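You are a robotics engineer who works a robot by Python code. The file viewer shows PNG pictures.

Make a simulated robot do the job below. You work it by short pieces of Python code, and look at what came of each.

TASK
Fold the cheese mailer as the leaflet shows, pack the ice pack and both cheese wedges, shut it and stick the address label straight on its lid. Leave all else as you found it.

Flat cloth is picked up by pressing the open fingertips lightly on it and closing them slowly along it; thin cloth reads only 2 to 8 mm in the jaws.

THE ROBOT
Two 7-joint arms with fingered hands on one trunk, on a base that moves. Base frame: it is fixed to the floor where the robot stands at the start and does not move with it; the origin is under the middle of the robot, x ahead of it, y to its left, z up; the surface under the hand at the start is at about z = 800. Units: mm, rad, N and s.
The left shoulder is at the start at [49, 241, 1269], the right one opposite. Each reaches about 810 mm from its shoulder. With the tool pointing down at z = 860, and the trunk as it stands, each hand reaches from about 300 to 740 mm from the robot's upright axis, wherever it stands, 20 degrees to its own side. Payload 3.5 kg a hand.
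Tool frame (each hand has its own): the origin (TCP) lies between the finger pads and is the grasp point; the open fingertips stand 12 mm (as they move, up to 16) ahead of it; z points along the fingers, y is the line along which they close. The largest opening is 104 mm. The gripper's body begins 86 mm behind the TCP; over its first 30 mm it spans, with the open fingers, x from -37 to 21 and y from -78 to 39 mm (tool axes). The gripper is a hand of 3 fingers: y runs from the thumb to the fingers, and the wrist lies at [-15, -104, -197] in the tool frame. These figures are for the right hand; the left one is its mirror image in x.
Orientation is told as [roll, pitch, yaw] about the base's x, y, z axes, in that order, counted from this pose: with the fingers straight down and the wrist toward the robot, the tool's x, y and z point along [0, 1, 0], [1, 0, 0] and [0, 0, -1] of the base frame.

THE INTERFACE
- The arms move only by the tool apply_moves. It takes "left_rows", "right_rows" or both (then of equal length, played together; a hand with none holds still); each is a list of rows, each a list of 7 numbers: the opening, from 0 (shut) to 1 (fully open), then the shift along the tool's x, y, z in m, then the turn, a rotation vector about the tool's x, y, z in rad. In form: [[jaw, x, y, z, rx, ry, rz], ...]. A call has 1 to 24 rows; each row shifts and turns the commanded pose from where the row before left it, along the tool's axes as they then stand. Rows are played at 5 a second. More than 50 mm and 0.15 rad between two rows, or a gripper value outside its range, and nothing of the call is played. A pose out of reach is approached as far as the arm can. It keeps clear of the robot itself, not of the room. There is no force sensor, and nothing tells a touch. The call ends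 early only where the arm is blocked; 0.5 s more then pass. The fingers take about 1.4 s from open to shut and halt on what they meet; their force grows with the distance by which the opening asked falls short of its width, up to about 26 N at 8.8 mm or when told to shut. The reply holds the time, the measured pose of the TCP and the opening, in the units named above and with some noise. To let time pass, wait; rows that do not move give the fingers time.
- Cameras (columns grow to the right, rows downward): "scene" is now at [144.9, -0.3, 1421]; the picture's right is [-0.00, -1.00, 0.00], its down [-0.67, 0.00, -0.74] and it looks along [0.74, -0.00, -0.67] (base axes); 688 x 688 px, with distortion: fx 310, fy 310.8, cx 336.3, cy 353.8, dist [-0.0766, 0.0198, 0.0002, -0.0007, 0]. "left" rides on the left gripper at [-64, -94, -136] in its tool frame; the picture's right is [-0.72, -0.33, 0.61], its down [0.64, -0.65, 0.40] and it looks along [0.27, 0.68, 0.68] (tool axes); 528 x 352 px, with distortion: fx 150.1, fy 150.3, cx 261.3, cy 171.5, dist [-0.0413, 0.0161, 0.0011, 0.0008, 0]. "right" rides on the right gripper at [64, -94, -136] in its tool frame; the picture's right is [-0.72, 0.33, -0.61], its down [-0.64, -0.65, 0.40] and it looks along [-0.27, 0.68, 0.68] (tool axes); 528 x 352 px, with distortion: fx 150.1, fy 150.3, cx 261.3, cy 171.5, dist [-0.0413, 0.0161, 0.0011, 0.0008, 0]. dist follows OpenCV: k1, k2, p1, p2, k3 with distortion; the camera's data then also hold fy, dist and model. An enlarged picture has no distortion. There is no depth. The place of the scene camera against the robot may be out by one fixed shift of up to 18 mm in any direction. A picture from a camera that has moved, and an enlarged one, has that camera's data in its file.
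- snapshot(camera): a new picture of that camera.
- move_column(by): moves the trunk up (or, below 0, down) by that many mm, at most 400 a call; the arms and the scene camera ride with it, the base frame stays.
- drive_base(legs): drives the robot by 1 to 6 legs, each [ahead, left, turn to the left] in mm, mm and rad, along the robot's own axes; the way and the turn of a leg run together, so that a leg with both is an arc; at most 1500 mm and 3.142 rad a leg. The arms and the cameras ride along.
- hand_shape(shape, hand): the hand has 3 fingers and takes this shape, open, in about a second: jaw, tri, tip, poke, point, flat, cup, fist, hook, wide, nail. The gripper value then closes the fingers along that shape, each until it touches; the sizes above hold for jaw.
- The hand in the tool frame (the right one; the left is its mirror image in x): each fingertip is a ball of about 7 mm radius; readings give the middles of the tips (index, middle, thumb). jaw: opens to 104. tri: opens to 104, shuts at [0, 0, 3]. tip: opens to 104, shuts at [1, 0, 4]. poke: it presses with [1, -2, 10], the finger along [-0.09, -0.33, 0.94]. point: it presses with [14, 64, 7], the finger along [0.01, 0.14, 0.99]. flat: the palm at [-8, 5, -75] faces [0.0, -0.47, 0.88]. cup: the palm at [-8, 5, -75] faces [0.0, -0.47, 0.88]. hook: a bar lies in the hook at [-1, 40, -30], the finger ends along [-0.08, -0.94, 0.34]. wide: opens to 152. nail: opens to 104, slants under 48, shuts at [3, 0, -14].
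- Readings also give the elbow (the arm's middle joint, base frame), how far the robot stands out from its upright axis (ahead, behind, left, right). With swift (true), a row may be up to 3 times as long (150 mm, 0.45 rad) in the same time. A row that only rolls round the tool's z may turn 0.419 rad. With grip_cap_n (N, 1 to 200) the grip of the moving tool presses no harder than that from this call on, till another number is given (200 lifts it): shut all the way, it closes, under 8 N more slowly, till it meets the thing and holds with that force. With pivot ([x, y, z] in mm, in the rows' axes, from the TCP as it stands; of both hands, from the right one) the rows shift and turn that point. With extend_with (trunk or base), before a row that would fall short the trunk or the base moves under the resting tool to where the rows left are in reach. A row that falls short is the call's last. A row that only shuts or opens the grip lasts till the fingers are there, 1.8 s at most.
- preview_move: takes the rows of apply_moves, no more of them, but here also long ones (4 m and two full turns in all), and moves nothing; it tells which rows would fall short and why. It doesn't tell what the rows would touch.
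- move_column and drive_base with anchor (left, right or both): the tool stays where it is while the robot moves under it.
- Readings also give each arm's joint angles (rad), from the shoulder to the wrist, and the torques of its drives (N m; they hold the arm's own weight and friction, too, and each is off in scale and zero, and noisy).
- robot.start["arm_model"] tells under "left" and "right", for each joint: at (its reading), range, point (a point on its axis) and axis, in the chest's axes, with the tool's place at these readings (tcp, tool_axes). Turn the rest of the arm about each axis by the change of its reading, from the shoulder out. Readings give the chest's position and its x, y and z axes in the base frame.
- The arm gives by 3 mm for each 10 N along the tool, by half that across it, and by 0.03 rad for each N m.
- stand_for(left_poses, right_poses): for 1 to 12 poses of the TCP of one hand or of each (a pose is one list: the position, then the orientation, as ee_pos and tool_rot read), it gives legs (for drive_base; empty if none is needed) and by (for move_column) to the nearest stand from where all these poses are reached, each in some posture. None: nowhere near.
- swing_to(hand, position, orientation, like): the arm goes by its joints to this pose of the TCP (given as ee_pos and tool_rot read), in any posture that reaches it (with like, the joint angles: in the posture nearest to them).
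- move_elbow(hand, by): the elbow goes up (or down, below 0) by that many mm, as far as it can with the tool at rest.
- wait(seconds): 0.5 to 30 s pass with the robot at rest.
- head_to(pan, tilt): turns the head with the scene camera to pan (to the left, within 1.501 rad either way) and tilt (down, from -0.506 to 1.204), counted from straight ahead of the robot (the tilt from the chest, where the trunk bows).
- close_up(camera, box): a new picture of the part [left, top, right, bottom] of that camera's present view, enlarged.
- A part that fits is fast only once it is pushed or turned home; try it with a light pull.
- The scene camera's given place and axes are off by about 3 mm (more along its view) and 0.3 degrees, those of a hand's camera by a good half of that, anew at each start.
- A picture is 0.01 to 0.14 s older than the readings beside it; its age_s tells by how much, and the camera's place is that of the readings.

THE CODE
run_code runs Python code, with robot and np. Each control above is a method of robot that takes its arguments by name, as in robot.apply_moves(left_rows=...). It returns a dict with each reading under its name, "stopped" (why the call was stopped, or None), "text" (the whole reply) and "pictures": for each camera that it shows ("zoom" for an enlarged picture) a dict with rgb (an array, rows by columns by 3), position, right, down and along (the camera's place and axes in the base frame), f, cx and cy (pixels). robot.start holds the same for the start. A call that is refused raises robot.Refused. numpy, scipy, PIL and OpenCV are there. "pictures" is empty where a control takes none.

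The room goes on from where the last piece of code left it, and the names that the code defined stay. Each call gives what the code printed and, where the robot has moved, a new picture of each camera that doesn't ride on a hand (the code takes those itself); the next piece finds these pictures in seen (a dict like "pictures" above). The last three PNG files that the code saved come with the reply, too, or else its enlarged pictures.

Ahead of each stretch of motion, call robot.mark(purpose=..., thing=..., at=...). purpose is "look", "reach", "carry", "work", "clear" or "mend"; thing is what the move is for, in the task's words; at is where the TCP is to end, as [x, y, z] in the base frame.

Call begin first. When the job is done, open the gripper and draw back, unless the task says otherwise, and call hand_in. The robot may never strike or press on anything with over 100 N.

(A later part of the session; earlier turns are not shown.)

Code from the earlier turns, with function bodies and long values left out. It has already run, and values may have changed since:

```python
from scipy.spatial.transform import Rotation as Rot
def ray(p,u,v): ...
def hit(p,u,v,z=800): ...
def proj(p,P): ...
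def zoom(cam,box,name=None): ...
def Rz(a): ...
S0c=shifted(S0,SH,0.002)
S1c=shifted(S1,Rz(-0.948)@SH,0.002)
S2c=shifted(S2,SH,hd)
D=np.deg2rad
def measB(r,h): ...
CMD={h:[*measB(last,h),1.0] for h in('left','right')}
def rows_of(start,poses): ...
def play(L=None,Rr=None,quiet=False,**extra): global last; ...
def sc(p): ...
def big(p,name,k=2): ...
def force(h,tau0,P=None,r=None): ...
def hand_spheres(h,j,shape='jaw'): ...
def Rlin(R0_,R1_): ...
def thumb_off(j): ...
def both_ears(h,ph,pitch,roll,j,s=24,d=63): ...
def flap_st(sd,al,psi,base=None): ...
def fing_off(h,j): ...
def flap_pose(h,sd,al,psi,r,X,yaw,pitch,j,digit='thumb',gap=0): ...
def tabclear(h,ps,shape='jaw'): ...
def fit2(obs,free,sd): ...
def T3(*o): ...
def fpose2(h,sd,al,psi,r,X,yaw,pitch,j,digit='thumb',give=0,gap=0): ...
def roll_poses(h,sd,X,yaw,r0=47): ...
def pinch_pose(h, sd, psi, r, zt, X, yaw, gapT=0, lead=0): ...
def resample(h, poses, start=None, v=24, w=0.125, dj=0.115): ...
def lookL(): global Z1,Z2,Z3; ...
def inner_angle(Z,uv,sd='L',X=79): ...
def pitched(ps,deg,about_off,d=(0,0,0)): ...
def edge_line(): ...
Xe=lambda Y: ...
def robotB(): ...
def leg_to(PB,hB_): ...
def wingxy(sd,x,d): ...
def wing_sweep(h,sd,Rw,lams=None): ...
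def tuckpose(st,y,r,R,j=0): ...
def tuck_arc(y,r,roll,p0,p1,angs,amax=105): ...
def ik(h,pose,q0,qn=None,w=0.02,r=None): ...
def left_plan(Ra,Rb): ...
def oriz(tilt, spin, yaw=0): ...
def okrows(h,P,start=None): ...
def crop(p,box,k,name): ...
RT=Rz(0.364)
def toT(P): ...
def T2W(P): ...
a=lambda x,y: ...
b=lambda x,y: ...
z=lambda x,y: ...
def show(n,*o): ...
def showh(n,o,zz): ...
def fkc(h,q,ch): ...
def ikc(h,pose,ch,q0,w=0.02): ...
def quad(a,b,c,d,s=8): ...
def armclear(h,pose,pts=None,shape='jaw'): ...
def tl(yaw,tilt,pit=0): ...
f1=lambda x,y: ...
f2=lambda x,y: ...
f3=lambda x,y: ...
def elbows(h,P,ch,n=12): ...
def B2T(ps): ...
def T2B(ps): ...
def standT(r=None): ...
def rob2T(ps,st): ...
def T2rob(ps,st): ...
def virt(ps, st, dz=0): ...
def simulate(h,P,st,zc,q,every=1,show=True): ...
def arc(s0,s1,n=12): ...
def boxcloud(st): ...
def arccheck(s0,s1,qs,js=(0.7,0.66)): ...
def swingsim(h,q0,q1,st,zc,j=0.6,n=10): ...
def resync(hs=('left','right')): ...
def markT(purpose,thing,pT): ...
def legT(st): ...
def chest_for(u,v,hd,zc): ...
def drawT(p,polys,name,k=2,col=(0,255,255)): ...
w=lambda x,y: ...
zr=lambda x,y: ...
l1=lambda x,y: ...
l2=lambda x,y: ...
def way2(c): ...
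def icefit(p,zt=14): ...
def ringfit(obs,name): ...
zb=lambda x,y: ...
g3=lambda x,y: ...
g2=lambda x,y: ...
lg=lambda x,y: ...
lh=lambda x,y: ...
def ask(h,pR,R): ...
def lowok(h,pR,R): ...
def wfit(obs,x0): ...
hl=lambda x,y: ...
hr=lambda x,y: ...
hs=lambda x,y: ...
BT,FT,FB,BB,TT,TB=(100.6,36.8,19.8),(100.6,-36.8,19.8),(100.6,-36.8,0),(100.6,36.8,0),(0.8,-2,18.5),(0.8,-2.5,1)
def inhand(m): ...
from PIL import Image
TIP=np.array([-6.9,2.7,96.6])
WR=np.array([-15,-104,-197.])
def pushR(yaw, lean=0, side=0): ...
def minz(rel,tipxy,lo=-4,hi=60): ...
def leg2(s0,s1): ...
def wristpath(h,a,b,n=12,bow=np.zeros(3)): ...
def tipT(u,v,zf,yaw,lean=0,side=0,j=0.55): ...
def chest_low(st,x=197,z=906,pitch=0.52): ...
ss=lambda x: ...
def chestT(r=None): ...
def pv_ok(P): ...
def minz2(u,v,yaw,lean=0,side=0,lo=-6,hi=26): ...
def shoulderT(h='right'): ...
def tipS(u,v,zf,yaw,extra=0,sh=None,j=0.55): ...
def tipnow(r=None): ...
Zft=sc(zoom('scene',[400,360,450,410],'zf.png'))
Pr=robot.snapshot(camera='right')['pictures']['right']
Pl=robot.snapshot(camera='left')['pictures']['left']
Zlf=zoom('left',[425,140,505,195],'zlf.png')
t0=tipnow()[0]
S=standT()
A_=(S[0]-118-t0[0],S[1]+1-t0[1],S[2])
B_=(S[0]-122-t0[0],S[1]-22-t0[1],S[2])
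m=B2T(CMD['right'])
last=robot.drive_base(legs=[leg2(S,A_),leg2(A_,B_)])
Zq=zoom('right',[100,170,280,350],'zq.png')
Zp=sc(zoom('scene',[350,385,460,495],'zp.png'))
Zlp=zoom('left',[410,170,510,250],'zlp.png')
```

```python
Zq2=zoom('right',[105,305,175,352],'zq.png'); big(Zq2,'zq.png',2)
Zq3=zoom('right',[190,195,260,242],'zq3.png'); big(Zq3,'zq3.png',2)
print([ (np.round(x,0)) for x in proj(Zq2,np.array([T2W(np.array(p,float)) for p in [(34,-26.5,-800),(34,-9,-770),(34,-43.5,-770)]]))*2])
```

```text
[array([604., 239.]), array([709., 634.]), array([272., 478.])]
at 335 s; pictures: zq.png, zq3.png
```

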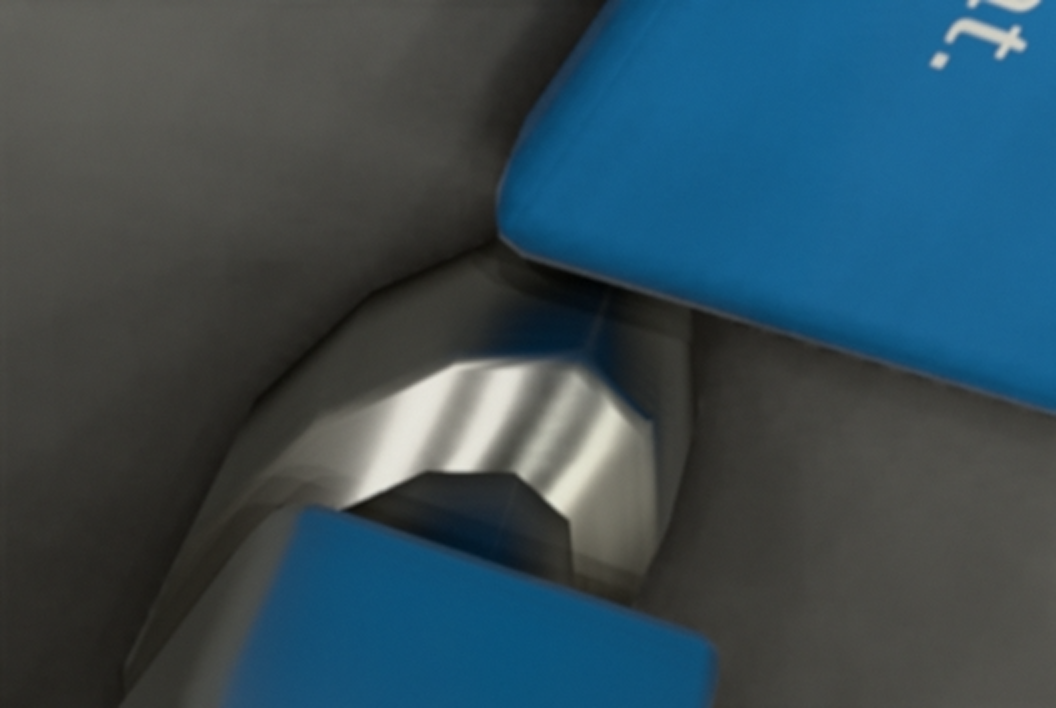

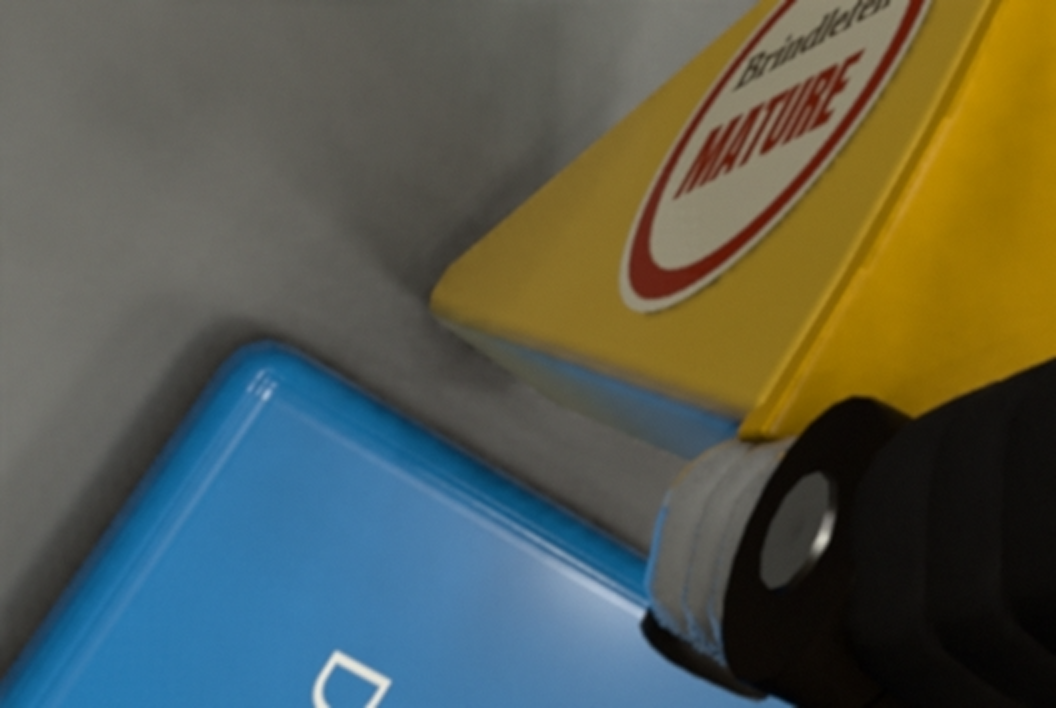

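```python
TIPC=TIP-np.array([0,0,2.7]); PY=3.7; Lp=138.0; tp_=14.0; WALL=np.array([34.5,-19.0])
def pivC(th,dl,h=None):
    a=D(th); rho=2.0
    h=(8-5.2*th/90) if h is None else h
    c=np.array([-rho-(tp_-2*rho)*np.sin(a),rho])+(Lp-rho+2.7-dl)*np.array([-np.cos(a),np.sin(a)])+(h-rho)*np.array([np.sin(a),np.cos(a)])
    return np.array([WALL[0]+c[0]*np.cos(D(PY)),WALL[1]+c[0]*np.sin(D(PY)),c[1]-800])
def pivpose(th,dl,lean,h=None,yaw=None):
    R=pushR(PY if yaw is None else yaw,lean); return [pivC(th,dl,h)-R@TIPC,R,0.55]
def leanf(th): return np.interp(th,[0,20,50,90],[4.3,6,14,26])
def segd(a,b,p):
    t=np.clip((p-a)@(b-a)/((b-a)@(b-a)),0,1); return np.linalg.norm(a+t*(b-a)-p)
def boxd(P,lo,hi): return np.linalg.norm(np.maximum(0,np.maximum(np.array(lo)-P,P-np.array(hi))),axis=-1)
OB={'top':((0,-1400,-50),(700,5,0)),'leg':((34,-43,-770),(70,-8,-50)),'shelf':((32,-1400,-625),(700,-8,-598)),'ntop':((20,60,-55),(700,1500,0)),'nleg':((45,95,-770),(85,135,-50)),'nshelf':((43,95,-625),(700,1500,-598))}
def lowclear(h,pose,pts,sh):
    out={}
    parts={'upper':(np.linspace(sh,pts[3],10),58),'fore':(np.linspace(pts[3],pts[5],10),50)}
    hs_=hand_spheres(h,pose[2])
    return parts,hs_
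hs_=hand_spheres('right',0.55); print(type(hs_),[np.shape(x) for x in hs_]); print(set(hs_[2]) if len(hs_)>2 else '')
print(pushR(0,20)@(WR-TIP))
```

```text
<class 'tuple'> [(127, 4), (127,)]

[-106.84    8.1   293.55]
at 335 s; pictures: none, as the robot has not moved
```

```python
print(set(hs_[1]))
def lowsim(h,P,ch,q,every=1,shape='jaw',ob=None):
    ob=ob or OB
    q=np.array(q,float)
    for i,ps in enumerate(P):
        q,e=ikc(h,ps,ch,q)
        if i%every and i!=len(P)-1: continue
        pts=fkc(h,q,ch)[2]; S_,N_=hand_spheres(h,ps[2],shape)
        C=np.vstack([ps[0]+S_[:,:3]@ps[1].T,np.linspace(pts[1],pts[3],12),np.linspace(pts[3],pts[5],12)])
        r=np.r_[S_[:,3],[58]*12,np.linspace(55,45,12)]; N=list(N_)+['upper']*12+['fore']*12
        o={}
        for n,(lo,hi) in ob.items():
            d=boxd(C,lo,hi)-r; k=d.argmin()
            if d[k]<70: o[n]=(str(N[k]),int(d[k]))
        print(i,np.round(q,2),e,'el',np.round(pts[3]+[0,0,800]),o)
    return q
PP=[pivpose(th,4.5,leanf(th)) for th in np.arange(0,91,3)]
q=lowsim('right',PP,chestT(),last['right_joint angles'],every=3)
print(shoulderT())
```

```text
{np.str_('flange'), np.str_('mtip'), np.str_('cam'), np.str_('itip'), np.str_('ttip'), np.str_('palm'), np.str_('index'), np.str_('middle'), np.str_('thumb')}
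0 [ 0.45  0.21 -0.99  0.37  1.18 -0.32 -2.5 ] 0.1 el [-140.  -48.  596.] {}
3 [ 0.35  0.36 -0.96  0.76  0.74 -0.43 -2.02] 0.0 el [-126. -100.  606.] {}
6 [ 0.28  0.43 -0.91  0.96  0.58 -0.52 -1.88] 0.0 el [-120. -128.  616.] {}
9 [ 0.21  0.48 -0.86  1.11  0.44 -0.58 -1.76] 0.0 el [-120. -148.  624.] {}
12 [ 0.16  0.51 -0.82  1.22  0.33 -0.64 -1.68] 0.0 el [-122. -163.  631.] {}
15 [ 0.12  0.53 -0.78  1.31  0.25 -0.68 -1.63] 0.0 el [-122. -174.  637.] {}
18 [ 0.09  0.55 -0.75  1.37  0.18 -0.71 -1.58] 0.0 el [-122. -182.  641.] {}
21 [ 0.07  0.56 -0.73  1.41  0.11 -0.73 -1.55] 0.0 el [-122. -186.  644.] {}
24 [ 0.07  0.56 -0.71  1.42  0.06 -0.74 -1.52] 0.0 el [-122. -188.  645.] {}
27 [ 0.07  0.56 -0.69  1.41  0.01 -0.74 -1.5 ] 0.0 el [-121. -187.  645.] {'leg': ('ttip', 57), 'shelf': ('ttip', 60)}
30 [ 0.08  0.55 -0.67  1.38 -0.04 -0.72 -1.48] 0.0 el [-121. -184.  643.] {'leg': ('ttip', 41), 'shelf': ('ttip', 46)}
[-172.98  -25.57   95.94]
at 335 s; pictures: none, as the robot has not moved
```

```python
tau0=np.array(last['right_joint torques']); print(tau0,last['right_joint angles'])
def cnow(r=None):
    m=measB(r or last,'right'); m=B2T([m[0],m[1],0]); return m[0]+m[1]@TIPC+[0,0,800]
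P4=[pivpose(0,dl,3.2+(dl+16)/21*1.1,h=7.5) for dl in (-15,-10,-5,-1,2.5,5)]
print(pv_ok(P4)); markT("mend","ice pack",P4[-1][0])
play(None,[T2B(x) for x in P4]); print('C',cnow(),'cmd',pivC(0,5,7.5)+[0,0,800],last['right_finger_gap'],last['right_fingertips']); print(last['right_joint torques'])
Zq=zoom('right',[100,170,280,350],'zq.png'); print(icefit(Zq,-790))
Zq4=zoom('right',[190,195,260,242],'zq3.png'); big(Zq4,'zq3.png',2)
Zlp=zoom('left',[410,170,510,250],'zlp.png'); big(Zlp,'zlp.png',2); print(icefit(Zlp,-790))
```

```text
[ 1.26  0.31 -0.12  1.02  0.02 -0.32  0.05] [0.438, 0.194, -1.002, 0.408, 1.121, -0.321, -2.358]
(True, 'every row is in reach')
left tcp [-294.7 1486.3 -142.5] err [ 0.18 -0.08  0.  ] rot err deg [0. 0. 0.] gap 68.1 q [ 1.46  0.53 -1.14  2.51  0.84 -1.94  1.67]
right tcp [-217.5  1074.51 -705.2 ] err [0.54 1.14 0.59] rot err deg [ 0.1   0.44 -0.12] gap 59.8 q [ 0.46  0.21 -0.97  0.36  1.21 -0.33 -2.54]
C [-101.1   -26.55    7.83] cmd [-100.92  -27.76    7.5 ] 59.8 [[5.8, 37.4, 3.9], [-10.6, 38.3, 3.6], [0.2, -37.3, 2.7]]
[1.6, 1.99, 0.3, 0.92, -0.14, 0.05, -0.03]
[-39.5   2.3 139.6  90.    4. ]
[-38.2   6.7 138.7  90.4   4.1]
at 337 s; pictures: scene, zq.png, zq3.png, zlp.png
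```

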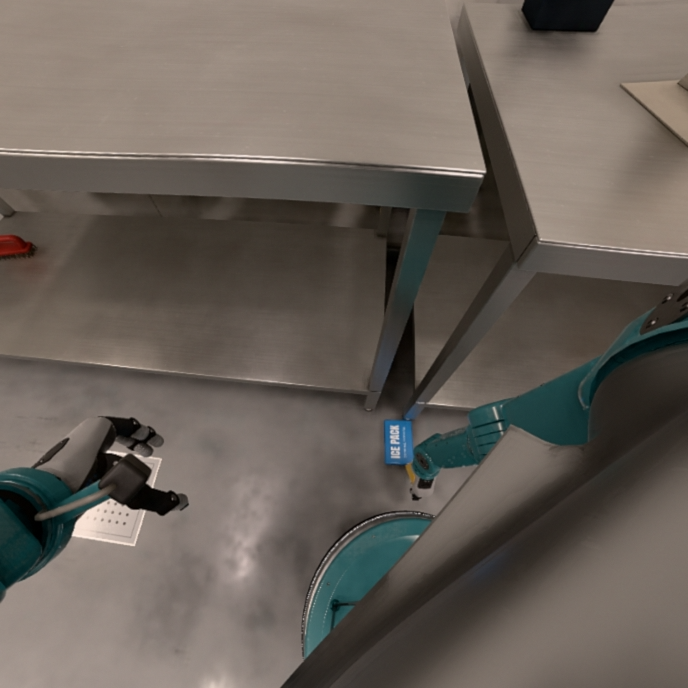

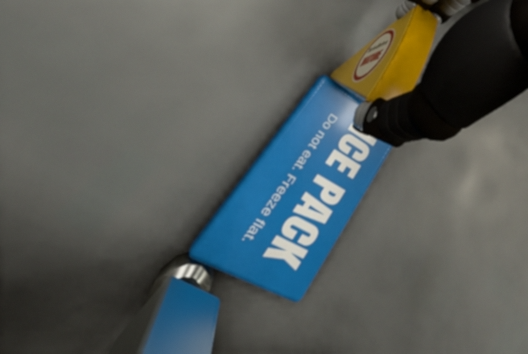

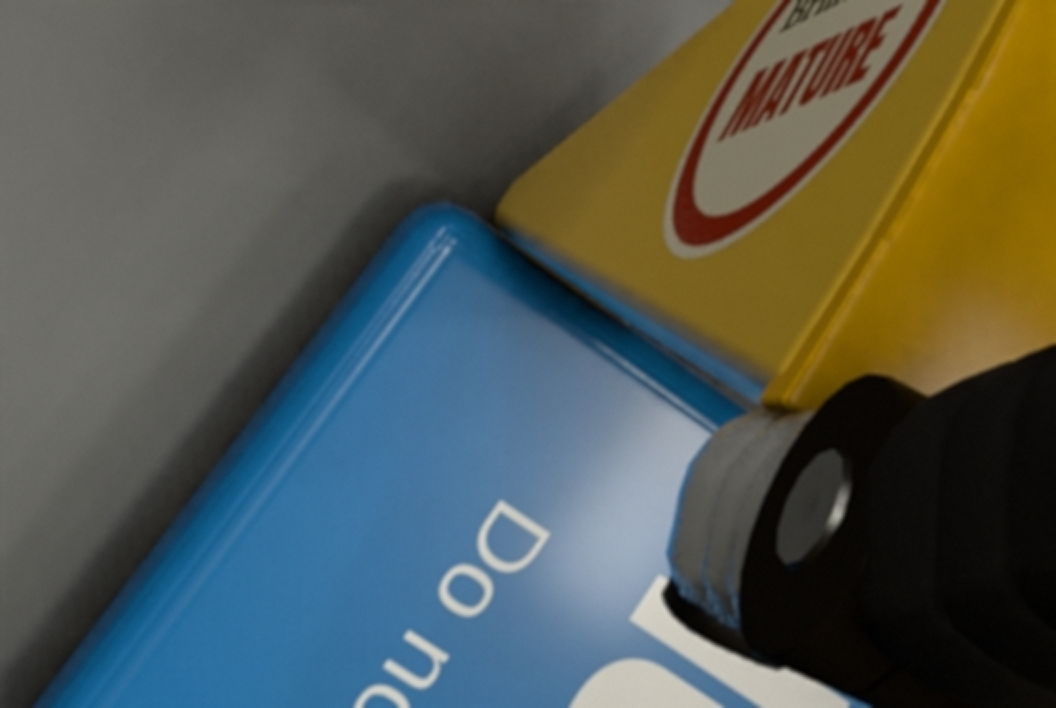

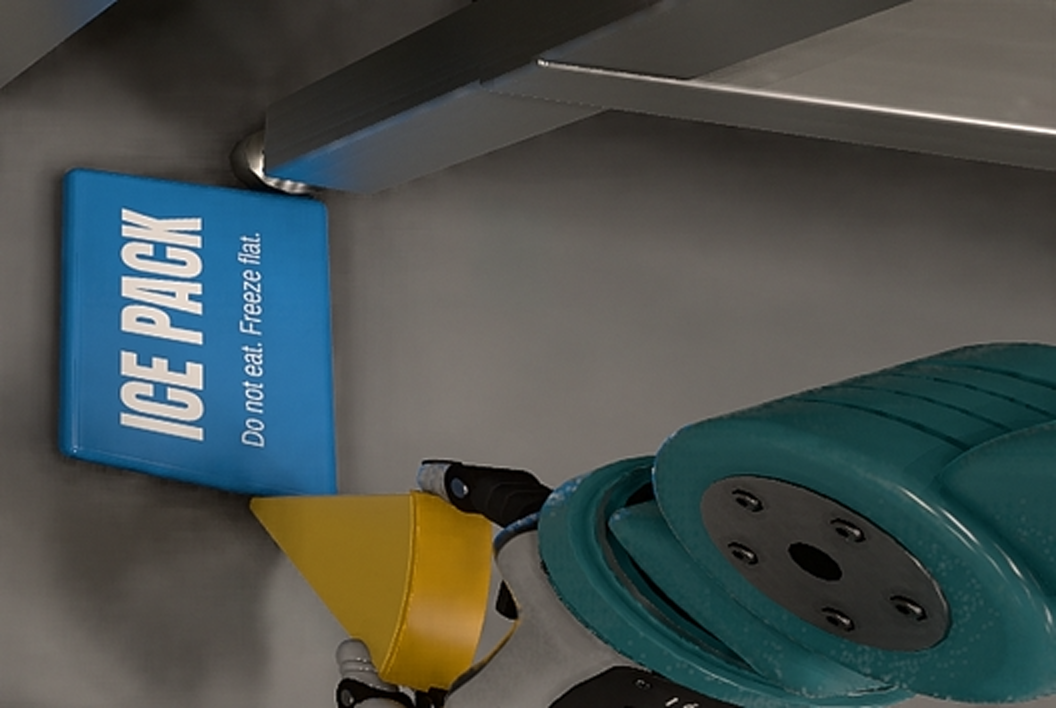

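```python
m=measB(last,'right'); mT=B2T([m[0],m[1],0])
# model in hand before: corners
print('force',force('right',tau0))
def th_(P): return mT[1].T@(toT(P)-mT[0])
# right camera: top-face points lie at known tool x; intersect rays with that plane
def rayplane(p,u,v,x):
    o,d=ray(p,u,v); o_=th_(o); d_=th_(o+d*100)-o_; t=(x-o_[0])/d_[0]; return o_+t*d_
print('now  tip front',rayplane(Zq4,497/2,218/2,2.3),'tip rear',rayplane(Zq4,512/2,183/2,2.3),'FT',rayplane(Zq4,775/2,404/2,7))
Zq3c=dict(Zq4); print('before tip front',rayplane(Zq4,430/2,305/2,2.3),'tip rear',rayplane(Zq4,445/2,270/2,2.3),'FT',rayplane(Zq4,750/2,438/2,7))
Zq5=zoom('right',[205,150,305,250],'zr.png'); big(Zq5,'zr.png',2)
Zl5=zoom('left',[425,215,480,252],'zl5.png'); big(Zl5,'zl5.png',2)
```

```text
force (array([ 2.01, -0.73, -3.15]), array([ 0.31, -0.23, -0.24, -0.5 ,  0.02, -0.03,  0.07]))
now  tip front [  2.3   15.42 103.25] tip rear [  2.3   21.1  105.77] FT [  7.   -32.9   -3.65]
before tip front [  2.3    4.98 108.63] tip rear [  2.3   10.37 111.24] FT [  7.   -35.19  -2.3 ]
at 337 s; pictures: zr.png, zl5.png
```

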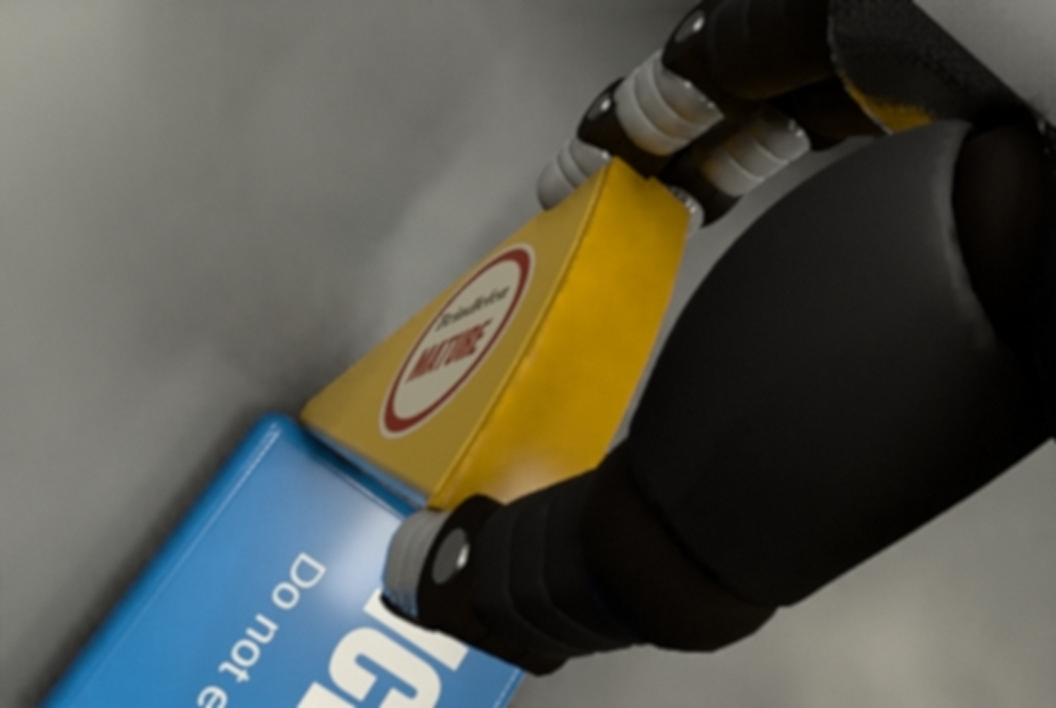

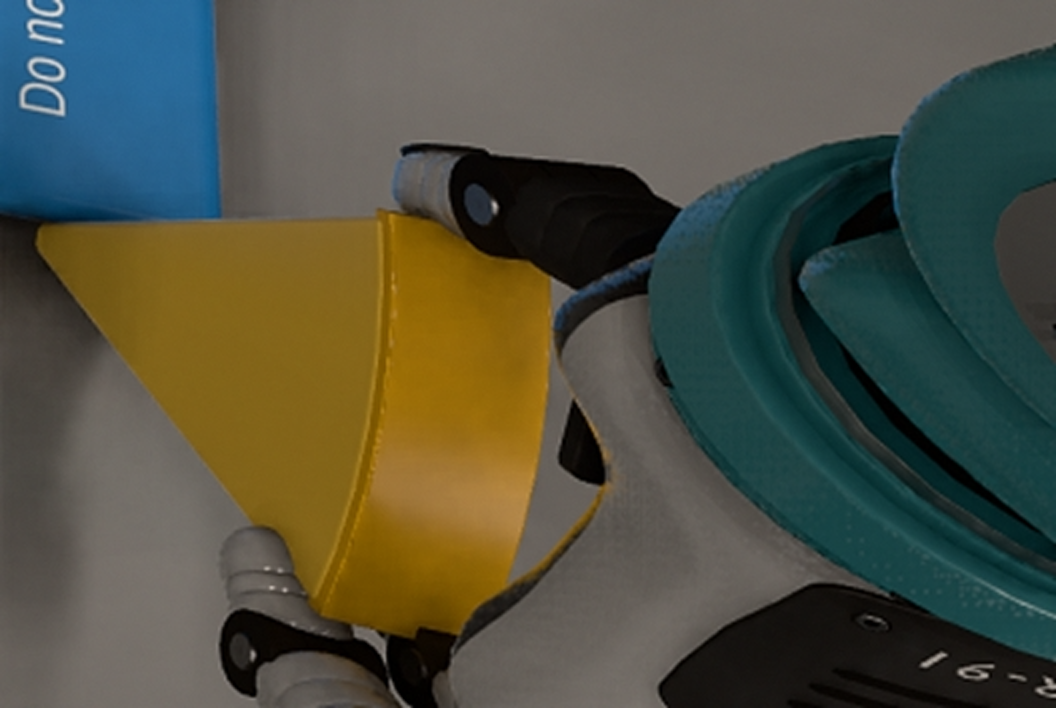

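```python
TIP=np.array([-6.9,12.2,92.3]); TIP0=np.array([-6.9,2.7,96.6])
def pushR(yaw,lean=0,side=0):
    d=TIP0-WR; a=np.degrees(np.arctan2(d[1],d[2]))
    R=Rz(D(yaw+180))@np.array([[0,1,0],[1,0,0],[0,0,-1.]])
    return R@Rot.from_rotvec([D(a+lean),0,0]).as_matrix()@Rot.from_rotvec([0,D(side),0]).as_matrix()
TIPC=TIP-np.array([0,0.2,2.7])
c=B2T(CMD['right']); C0=c[0]+c[1]@TIPC; print('C0 cmd',C0+[0,0,800],'meas',cnow())
RAD=142.0; H0=C0[2]+800
e_=np.array([np.cos(D(PY)),np.sin(D(PY))]); WALL=C0[:2]+RAD*e_; print(WALL)
def pivC(th,dl):
    a=D(th); rho=2.0; h=H0-4.5*th/90
    c=np.array([-rho-(tp_-2*rho)*np.sin(a),rho])+(RAD-rho-dl)*np.array([-np.cos(a),np.sin(a)])+(h-rho)*np.array([np.sin(a),np.cos(a)])
    return np.r_[WALL+c[0]*e_,c[1]-800]
def pivpose(th,dl,lean,j=0.45):
    R=pushR(PY,lean); return [pivC(th,dl)-R@TIPC,R,j]
def leanf(th): return np.interp(th,[0,6,25,50,90],[4.3,5,10,16,23])
def dlf(th): return np.interp(th,[0,3,25,90],[1.0,1.8,3.0,6.0])
print(pivpose(0,0,4.3)[0]-c[0])
P5=[pivpose(0,0,4.3),pivpose(0,0,4.3)]+[pivpose(th,dlf(th),leanf(th)) for th in (0,1,3,5.5,8.5,12,15.5,19,22,25)]
print(robot.preview_move(right_rows=rows_of(CMD['right'],[T2B(x) for x in P5]))['text'][:60])
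markT("mend","ice pack",P5[-1][0])
play(None,[T2B(x) for x in P5],grip_cap_n=26); print('C',cnow(),'cmd',pivC(25,3)+[0,0,800],last['right_finger_gap'],last['right_fingertips'],force('right',tau0)[0])
Zq=zoom('right',[100,170,280,350],'zq.png')
Zq4=zoom('right',[190,195,260,242],'zq3.png'); big(Zq4,'zq3.png',2)
Zlp=zoom('left',[410,170,510,250],'zlp.png'); big(Zlp,'zlp.png',2)
```

```text
C0 cmd [-111.14  -28.42    7.6 ] meas [-111.32  -27.19    8.01]
[ 30.56 -19.25]
[-0. -0.  0.]
every row is in reach
right fingertips at the last pose, as 
left tcp [-294.79 1486.34 -142.5 ] err [ 0.09 -0.04  0.  ] rot err deg [0. 0. 0.] gap 68.1 q [ 1.46  0.53 -1.14  2.51  0.84 -1.94  1.67]
right tcp [-211.83 1076.12 -652.6 ] err [ 1.24  2.73 -0.05] rot err deg [-0.    0.24  0.  ] gap 53.5 q [ 0.25  0.48 -0.95  1.09  0.36 -0.55 -1.63]
C [-97.   -24.78  63.65] cmd [-97.72 -27.55  63.84] 53.5 [[6.3, 34.2, 3.7], [-10.2, 35.0, 4.2], [-0.7, -35.0, 3.5]] [ 0.01 -1.43 11.28]
at 339 s; pictures: scene, zq.png, zq3.png, zlp.png
```

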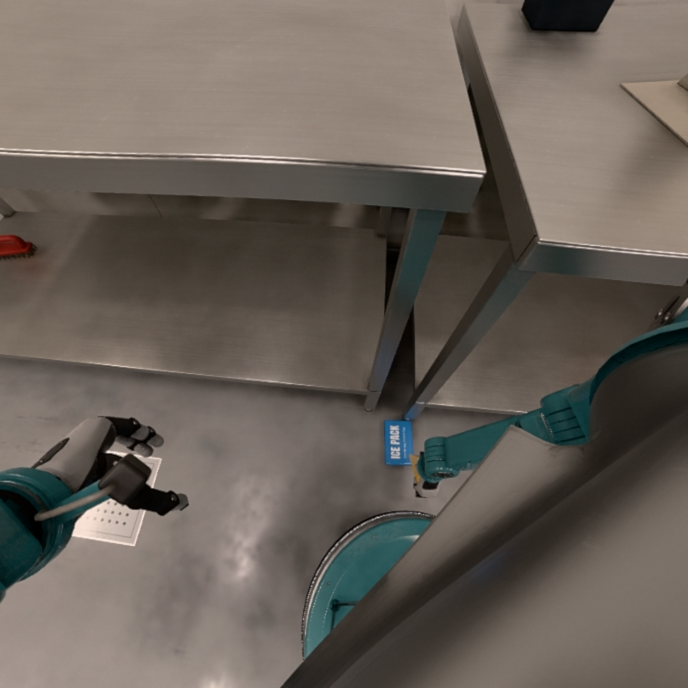

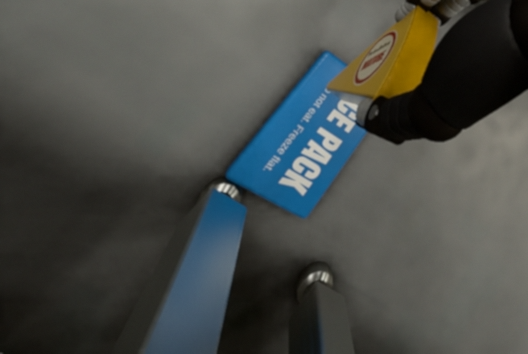

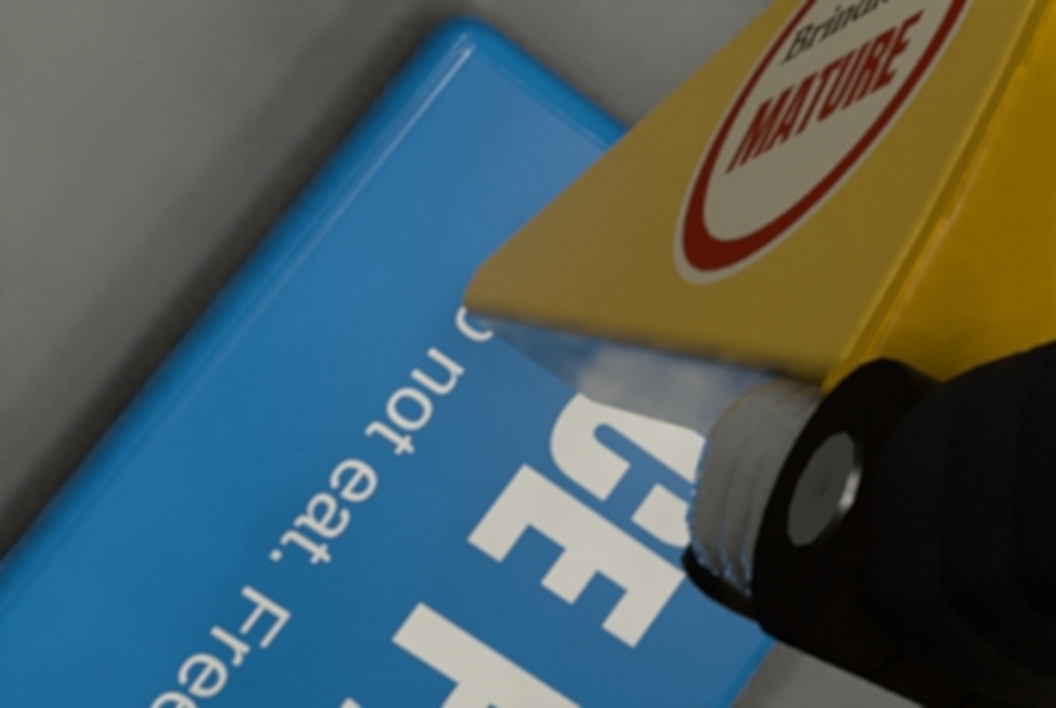

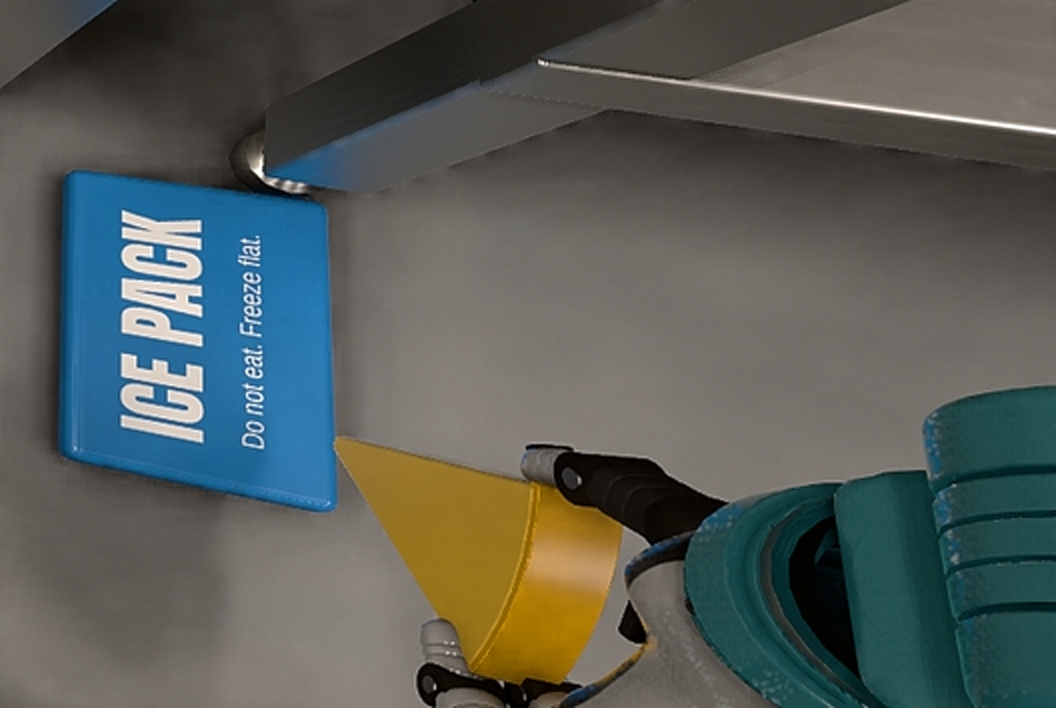

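```python
m=measB(last,'right'); mT=B2T([m[0],m[1],0])
Zq5=zoom('right',[205,150,305,250],'zr.png'); big(Zq5,'zr.png',2)
p=proj(robot.snapshot(camera='right')['pictures']['right'],T2W(np.array([32,-26,-795.])))[0]
Zq2=zoom('right',[p[0]-24,p[1]-16,p[0]+24,p[1]+16],'zq.png'); big(Zq2,'zq.png',2)
Zl5=zoom('left',[432,210,487,247],'zl5.png'); big(Zl5,'zl5.png',2)
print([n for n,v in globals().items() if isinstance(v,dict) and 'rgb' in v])
import os; print(os.getcwd(),sorted(os.listdir('.')))
```

```text
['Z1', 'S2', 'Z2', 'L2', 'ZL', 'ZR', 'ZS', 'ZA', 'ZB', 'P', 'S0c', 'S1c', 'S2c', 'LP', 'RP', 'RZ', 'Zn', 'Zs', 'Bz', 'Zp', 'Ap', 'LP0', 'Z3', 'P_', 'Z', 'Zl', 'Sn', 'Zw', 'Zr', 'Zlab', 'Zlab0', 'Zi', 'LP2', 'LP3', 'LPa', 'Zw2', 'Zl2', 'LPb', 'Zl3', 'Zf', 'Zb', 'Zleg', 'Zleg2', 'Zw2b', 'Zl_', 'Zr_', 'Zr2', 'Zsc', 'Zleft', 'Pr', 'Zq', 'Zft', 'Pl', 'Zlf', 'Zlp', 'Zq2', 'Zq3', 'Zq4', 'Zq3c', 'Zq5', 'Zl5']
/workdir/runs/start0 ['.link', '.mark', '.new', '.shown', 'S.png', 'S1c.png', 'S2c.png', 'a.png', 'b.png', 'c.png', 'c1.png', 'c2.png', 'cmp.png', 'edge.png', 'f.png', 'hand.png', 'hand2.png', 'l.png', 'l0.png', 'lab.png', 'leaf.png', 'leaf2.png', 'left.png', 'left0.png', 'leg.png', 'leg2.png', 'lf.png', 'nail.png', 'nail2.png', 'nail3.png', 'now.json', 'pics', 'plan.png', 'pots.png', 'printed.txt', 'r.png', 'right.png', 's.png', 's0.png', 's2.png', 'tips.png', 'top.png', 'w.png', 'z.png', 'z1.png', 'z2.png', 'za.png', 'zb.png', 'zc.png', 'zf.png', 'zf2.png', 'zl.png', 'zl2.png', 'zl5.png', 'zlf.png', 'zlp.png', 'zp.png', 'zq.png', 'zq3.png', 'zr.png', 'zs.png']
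at 339 s; pictures: zr.png, zq.png, zl5.png
```

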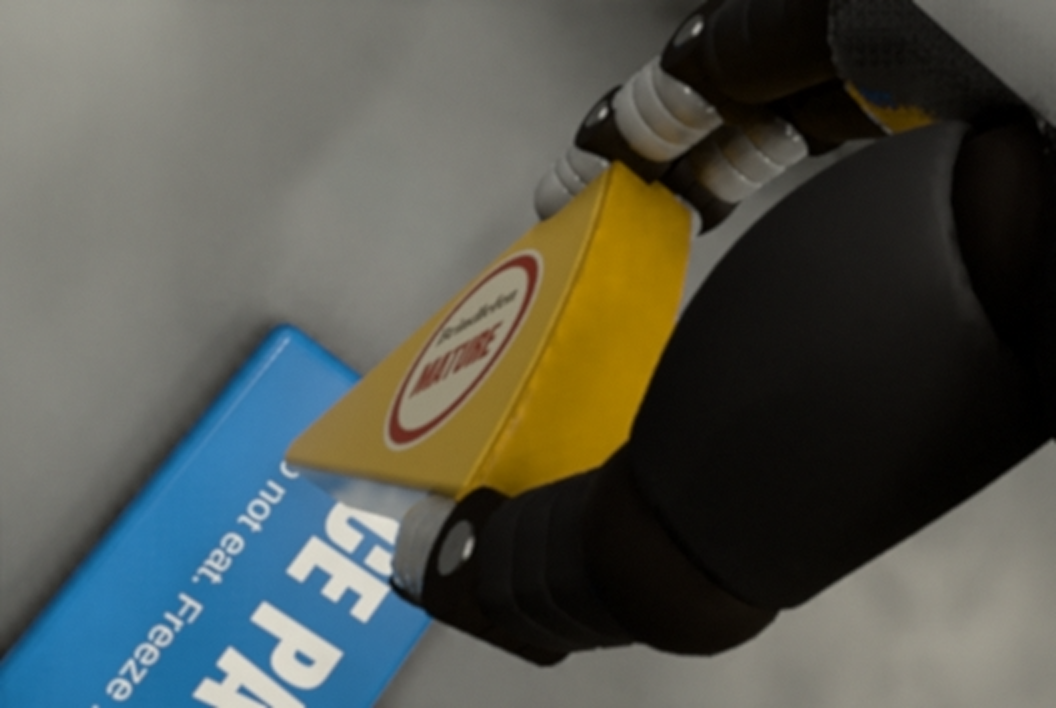

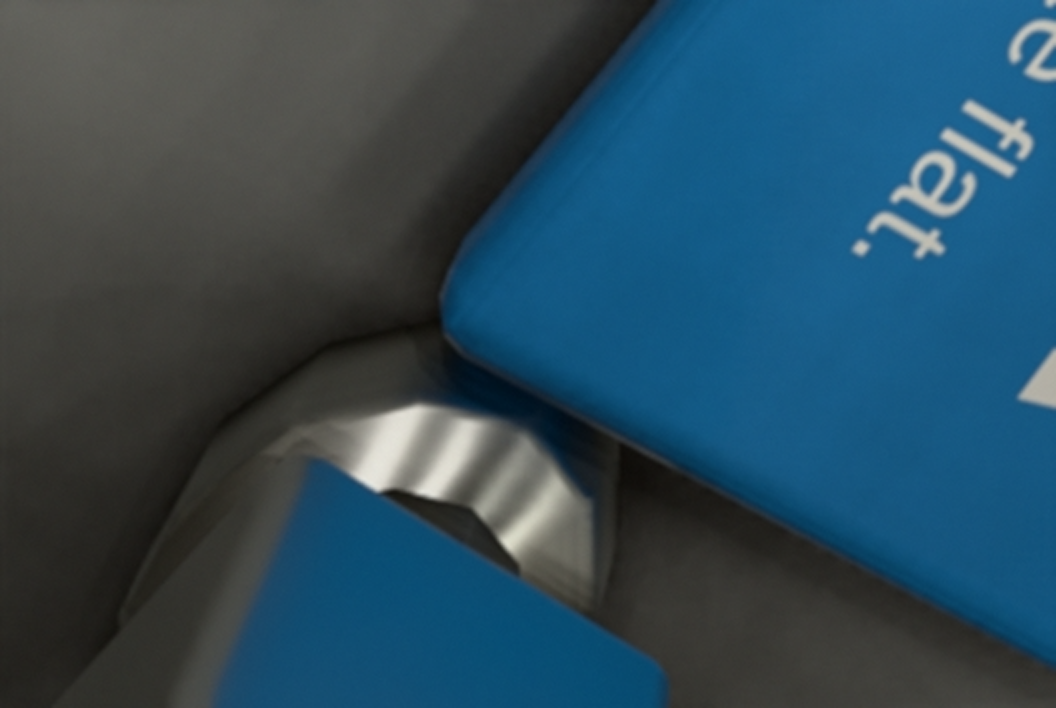

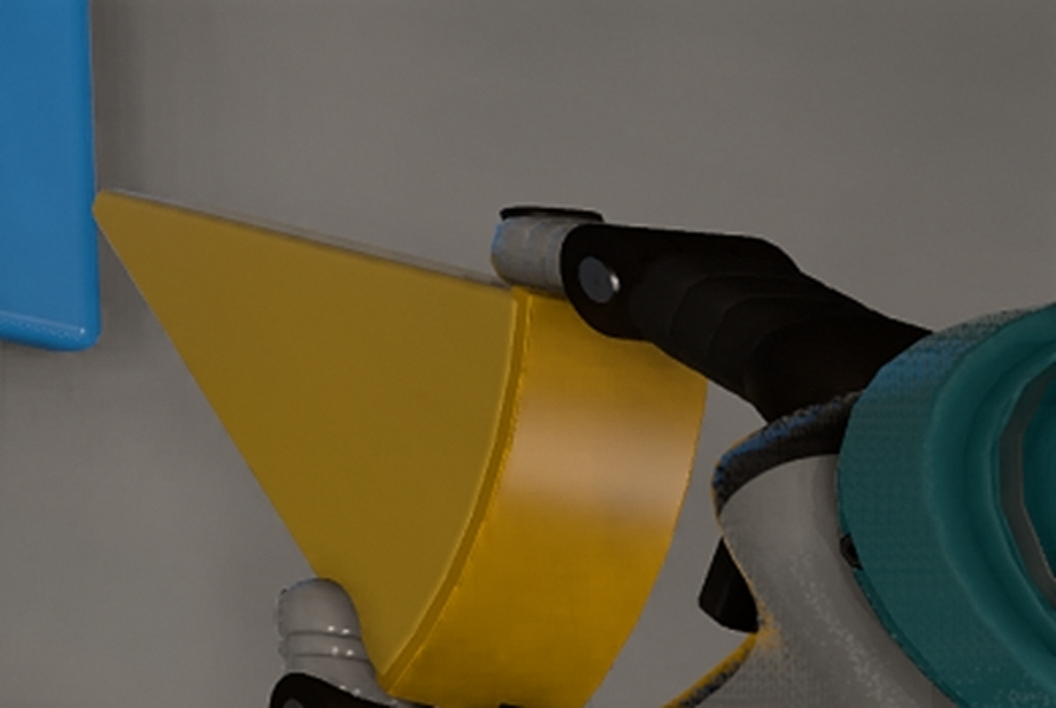

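```python
Zl5s=dict(Zl5); Zl5s['position']=list(np.array(Zl5['position'])+ (T2W(np.array([-1.3,-4.4,0]))-T2W(np.zeros(3))))
obs2=[((Zq5,306.5,80),BT,1),((Zq5,345,103),BB,0.4),((Zq5,231,248.5),FT,0.7),((Zq5,144,229),TT,1),((Zl5s,257.5,144),FB,0.6),((Zl5s,48.5,97),TB,0.6),((Zl5s,192.5,348),BB,0.3)]
Rg=mT[1]@np.array([[0,0,1],[0,1,0],[-1,0,0.]]); 
pw,Rw=wfit(obs2,(mT[0]+mT[1]@np.array([-15,5,88.]),Rg))[:2]
for n,m_ in [('tip',(0,0,9.9)),('BT',BT),('FT',FT),('FB',FB),('BB',BB)]: print(n,inhand(m_))
print('reach',np.linalg.norm(inhand((0,0,9.9))-WR))
```

```text
res [2.3 0.7 0.5 0.4 1.2 1.4 0.9]
tip [-3.63  1.06 89.9 ]
BT [ 8.47 39.47 -9.86]
FT [  8.73 -34.12 -11.01]
FB [-11.07 -34.19 -11.47]
BB [-11.33  39.4  -10.32]
reach 305.73969923013215
at 339 s; pictures: none, as the robot has not moved
```

View /workdir/runs/start0/pots.png

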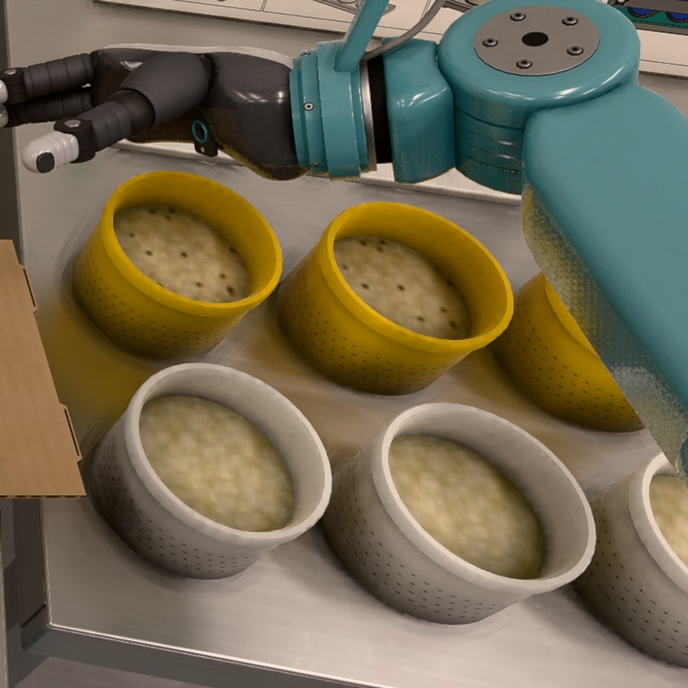

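```python
for n in ['Z1','S2','Z2','ZS','ZA','ZB','S0c','S1c','S2c','Zn','Bz','Ap','Z3','P_','Z','Sn','Zb']:
    p=globals()[n]; print(n,p['rgb'].shape,round(p['f']),np.round(toT(np.array(p['position']))),np.round(RT.T@np.array(p['along']),2) if np.shape(RT)==(3,3) else '')
Image.fromarray(np.hstack([S0c['rgb'],S1c['rgb'],S2c['rgb']])).save('a.png')
```

```text
Z1 (688, 688, 3) 2327 [-215. -975.  547.] [ 0.62  0.   -0.78]
S2 (688, 688, 3) 310 [ -163. -1152.   605.] [ 0.61  0.12 -0.78]
Z2 (354, 528, 3) 322 [  -64. -1208.   191.] [ 0.44  0.89 -0.11]
ZS (688, 688, 3) 1404 [ -163. -1152.   605.] [ 0.61  0.12 -0.78]
ZA (688, 688, 3) 3429 [ -163. -1152.   605.] [ 0.61  0.12 -0.78]
ZB (688, 688, 3) 3449 [ -163. -1152.   605.] [ 0.61  0.12 -0.78]
S0c (688, 688, 3) 310 [-139.  -23.  623.] [ 0.69 -0.27 -0.67]
S1c (688, 688, 3) 310 [-206.  -93.  622.] [ 0.19 -0.71 -0.68]
S2c (688, 688, 3) 310 [ -156. -1141.   608.] [ 0.61  0.12 -0.78]
Zn (688, 688, 3) 544 [ -138. -1138.   548.] [ 0.61  0.12 -0.78]
Bz (354, 528, 3) 397 [  297. -1413.   255.] [ 0.09  0.67 -0.74]
Ap (354, 528, 3) 387 [  -16. -1133.   250.] [ 0.66  0.26 -0.7 ]
Z3 (354, 528, 3) 518 [   20. -1011.   150.] [ 0.64 -0.36 -0.68]
P_ (352, 528, 3) 150 [   70. -1151.   150.] [ 0.53  0.51 -0.68]
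Z (354, 528, 3) 520 [   70. -1151.   150.] [ 0.53  0.51 -0.68]
Sn (688, 688, 3) 310 [-108. -517.  501.] [ 0.51  0.36 -0.78]
Zb (354, 528, 3) 434 [-457. -184.  243.] [ 0.4   0.69 -0.6 ]
at 339 s; pictures: none, as the robot has not moved
```

View /workdir/runs/start0/a.png

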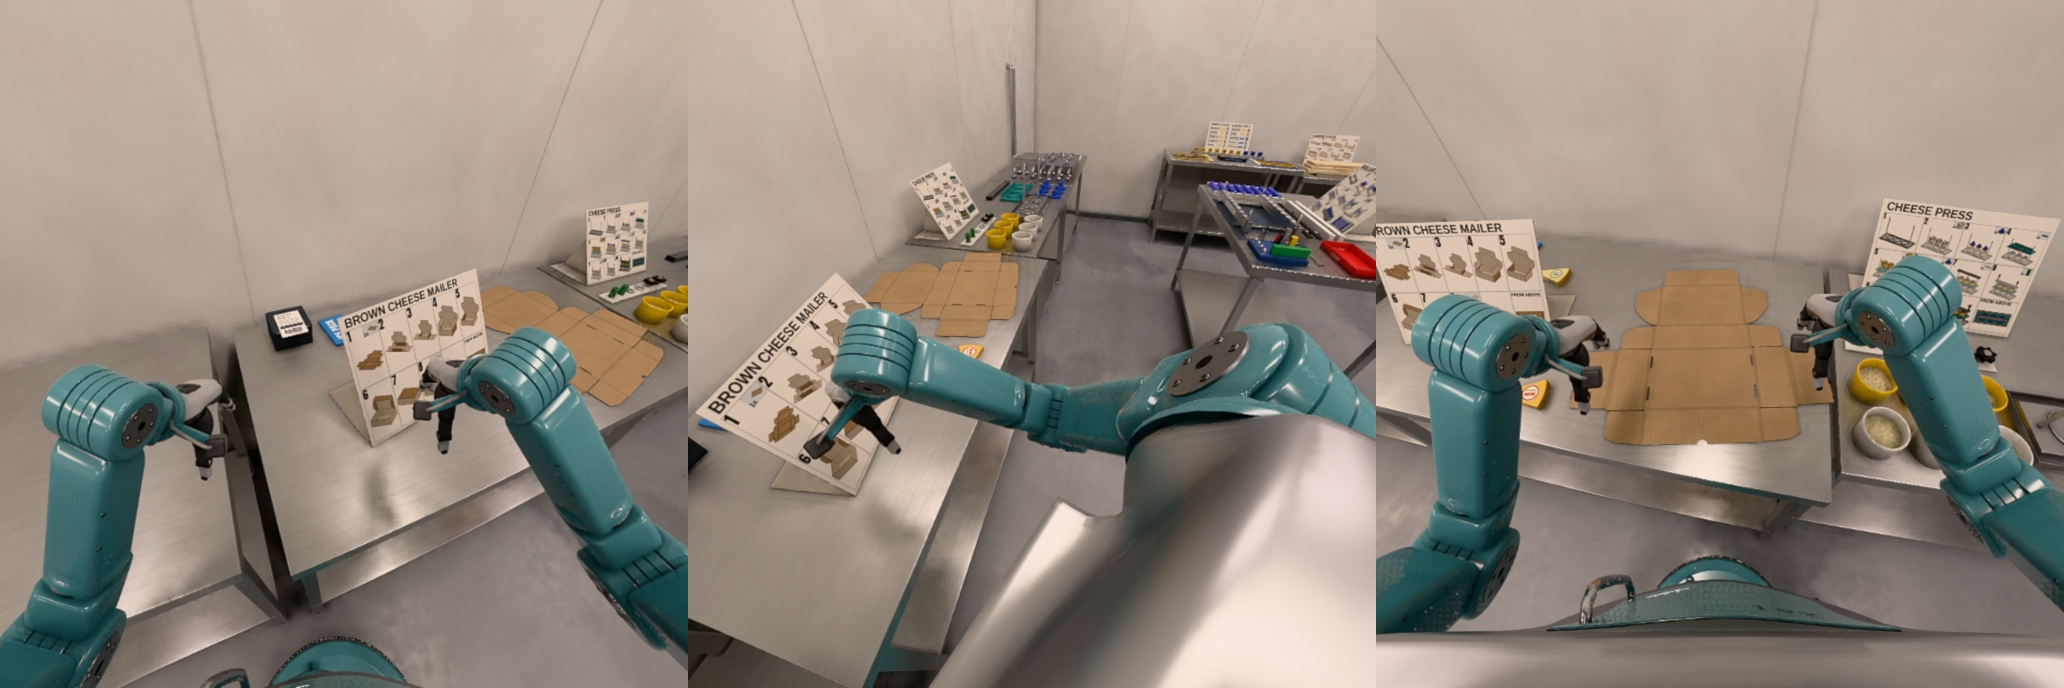

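```python
TIP=np.array([-3.6,1.1,89.9]); TIPC=TIP-np.array([0,0,2.7])
chLow=chestT(); Slow=standT()
Rh=Rz(D(Slow[2])); offLow=Rh.T@(chLow[0]-np.array([Slow[0],Slow[1],-800])); CrelLow=Rh.T@chLow[1]; print(offLow,CrelLow)
def chest_low(st):
    Rh=Rz(D(st[2])); return (np.array([st[0],st[1],-800.])+Rh@offLow, Rh@CrelLow)
markT("carry","cheese wedge",B2T(CMD['right'])[0]+[0,0,300])
last=robot.move_column(by=300); resync(); print(last['text'])
```

```text
[169.23  -0.21 905.3 ] [[ 0.88  0.    0.47]
 [-0.    1.   -0.  ]
 [-0.47  0.    0.88]]
time: 343.6
left_ee_pos: [-80.4, 340.8, 957.0]
left_tool_rot: [-0.175, 0.237, 1.212]
left_finger_gap: 68.1
left_shape: jaw
left_fingertips: [[-6.3, 40.7, 4.1], [11.9, 40.3, 4.3], [0.1, -42.0, 2.4]]
left_joint angles: [1.025, 0.438, -0.915, 2.065, 0.761, -1.815, 1.22]
left_joint torques: [10.16, 0.08, 4.52, 2.37, -0.36, 0.45, 0.08]
left_elbow: [-394.4, 296.6, 1040.9]
right_ee_pos: [167.1, -0.6, 448.0]
right_tool_rot: [-0.002, 0.529, -2.71]
right_finger_gap: 53.5
right_shape: jaw
right_fingertips: [[6.3, 34.2, 3.7], [-10.2, 35.0, 4.2], [-0.7, -35.0, 3.5]]
right_joint angles: [0.265, 0.435, -1.241, 0.862, 0.749, -0.56, -1.733]
right_joint torques: [3.9, 2.98, 0.98, 2.24, -0.05, -0.22, 0.07]
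right_elbow: [194.7, -110.7, 924.0]
trunk travel left (down, up): [-300.0, 454.0]
robot x, y, heading: [-166.0, -99.8, 1.226]
stands out: [522.0, 240.0, 419.0, 413.0]
chest position: [-150.3, -56.7, 1204.1]
chest axes: [[0.3359, 0.9331, -0.1285], [-0.9409, 0.3387, 0.0], [0.0436, 0.1209, 0.9917]]
head pan, tilt: [-0.752, 1.101]
at 344 s; pictures: scene
```

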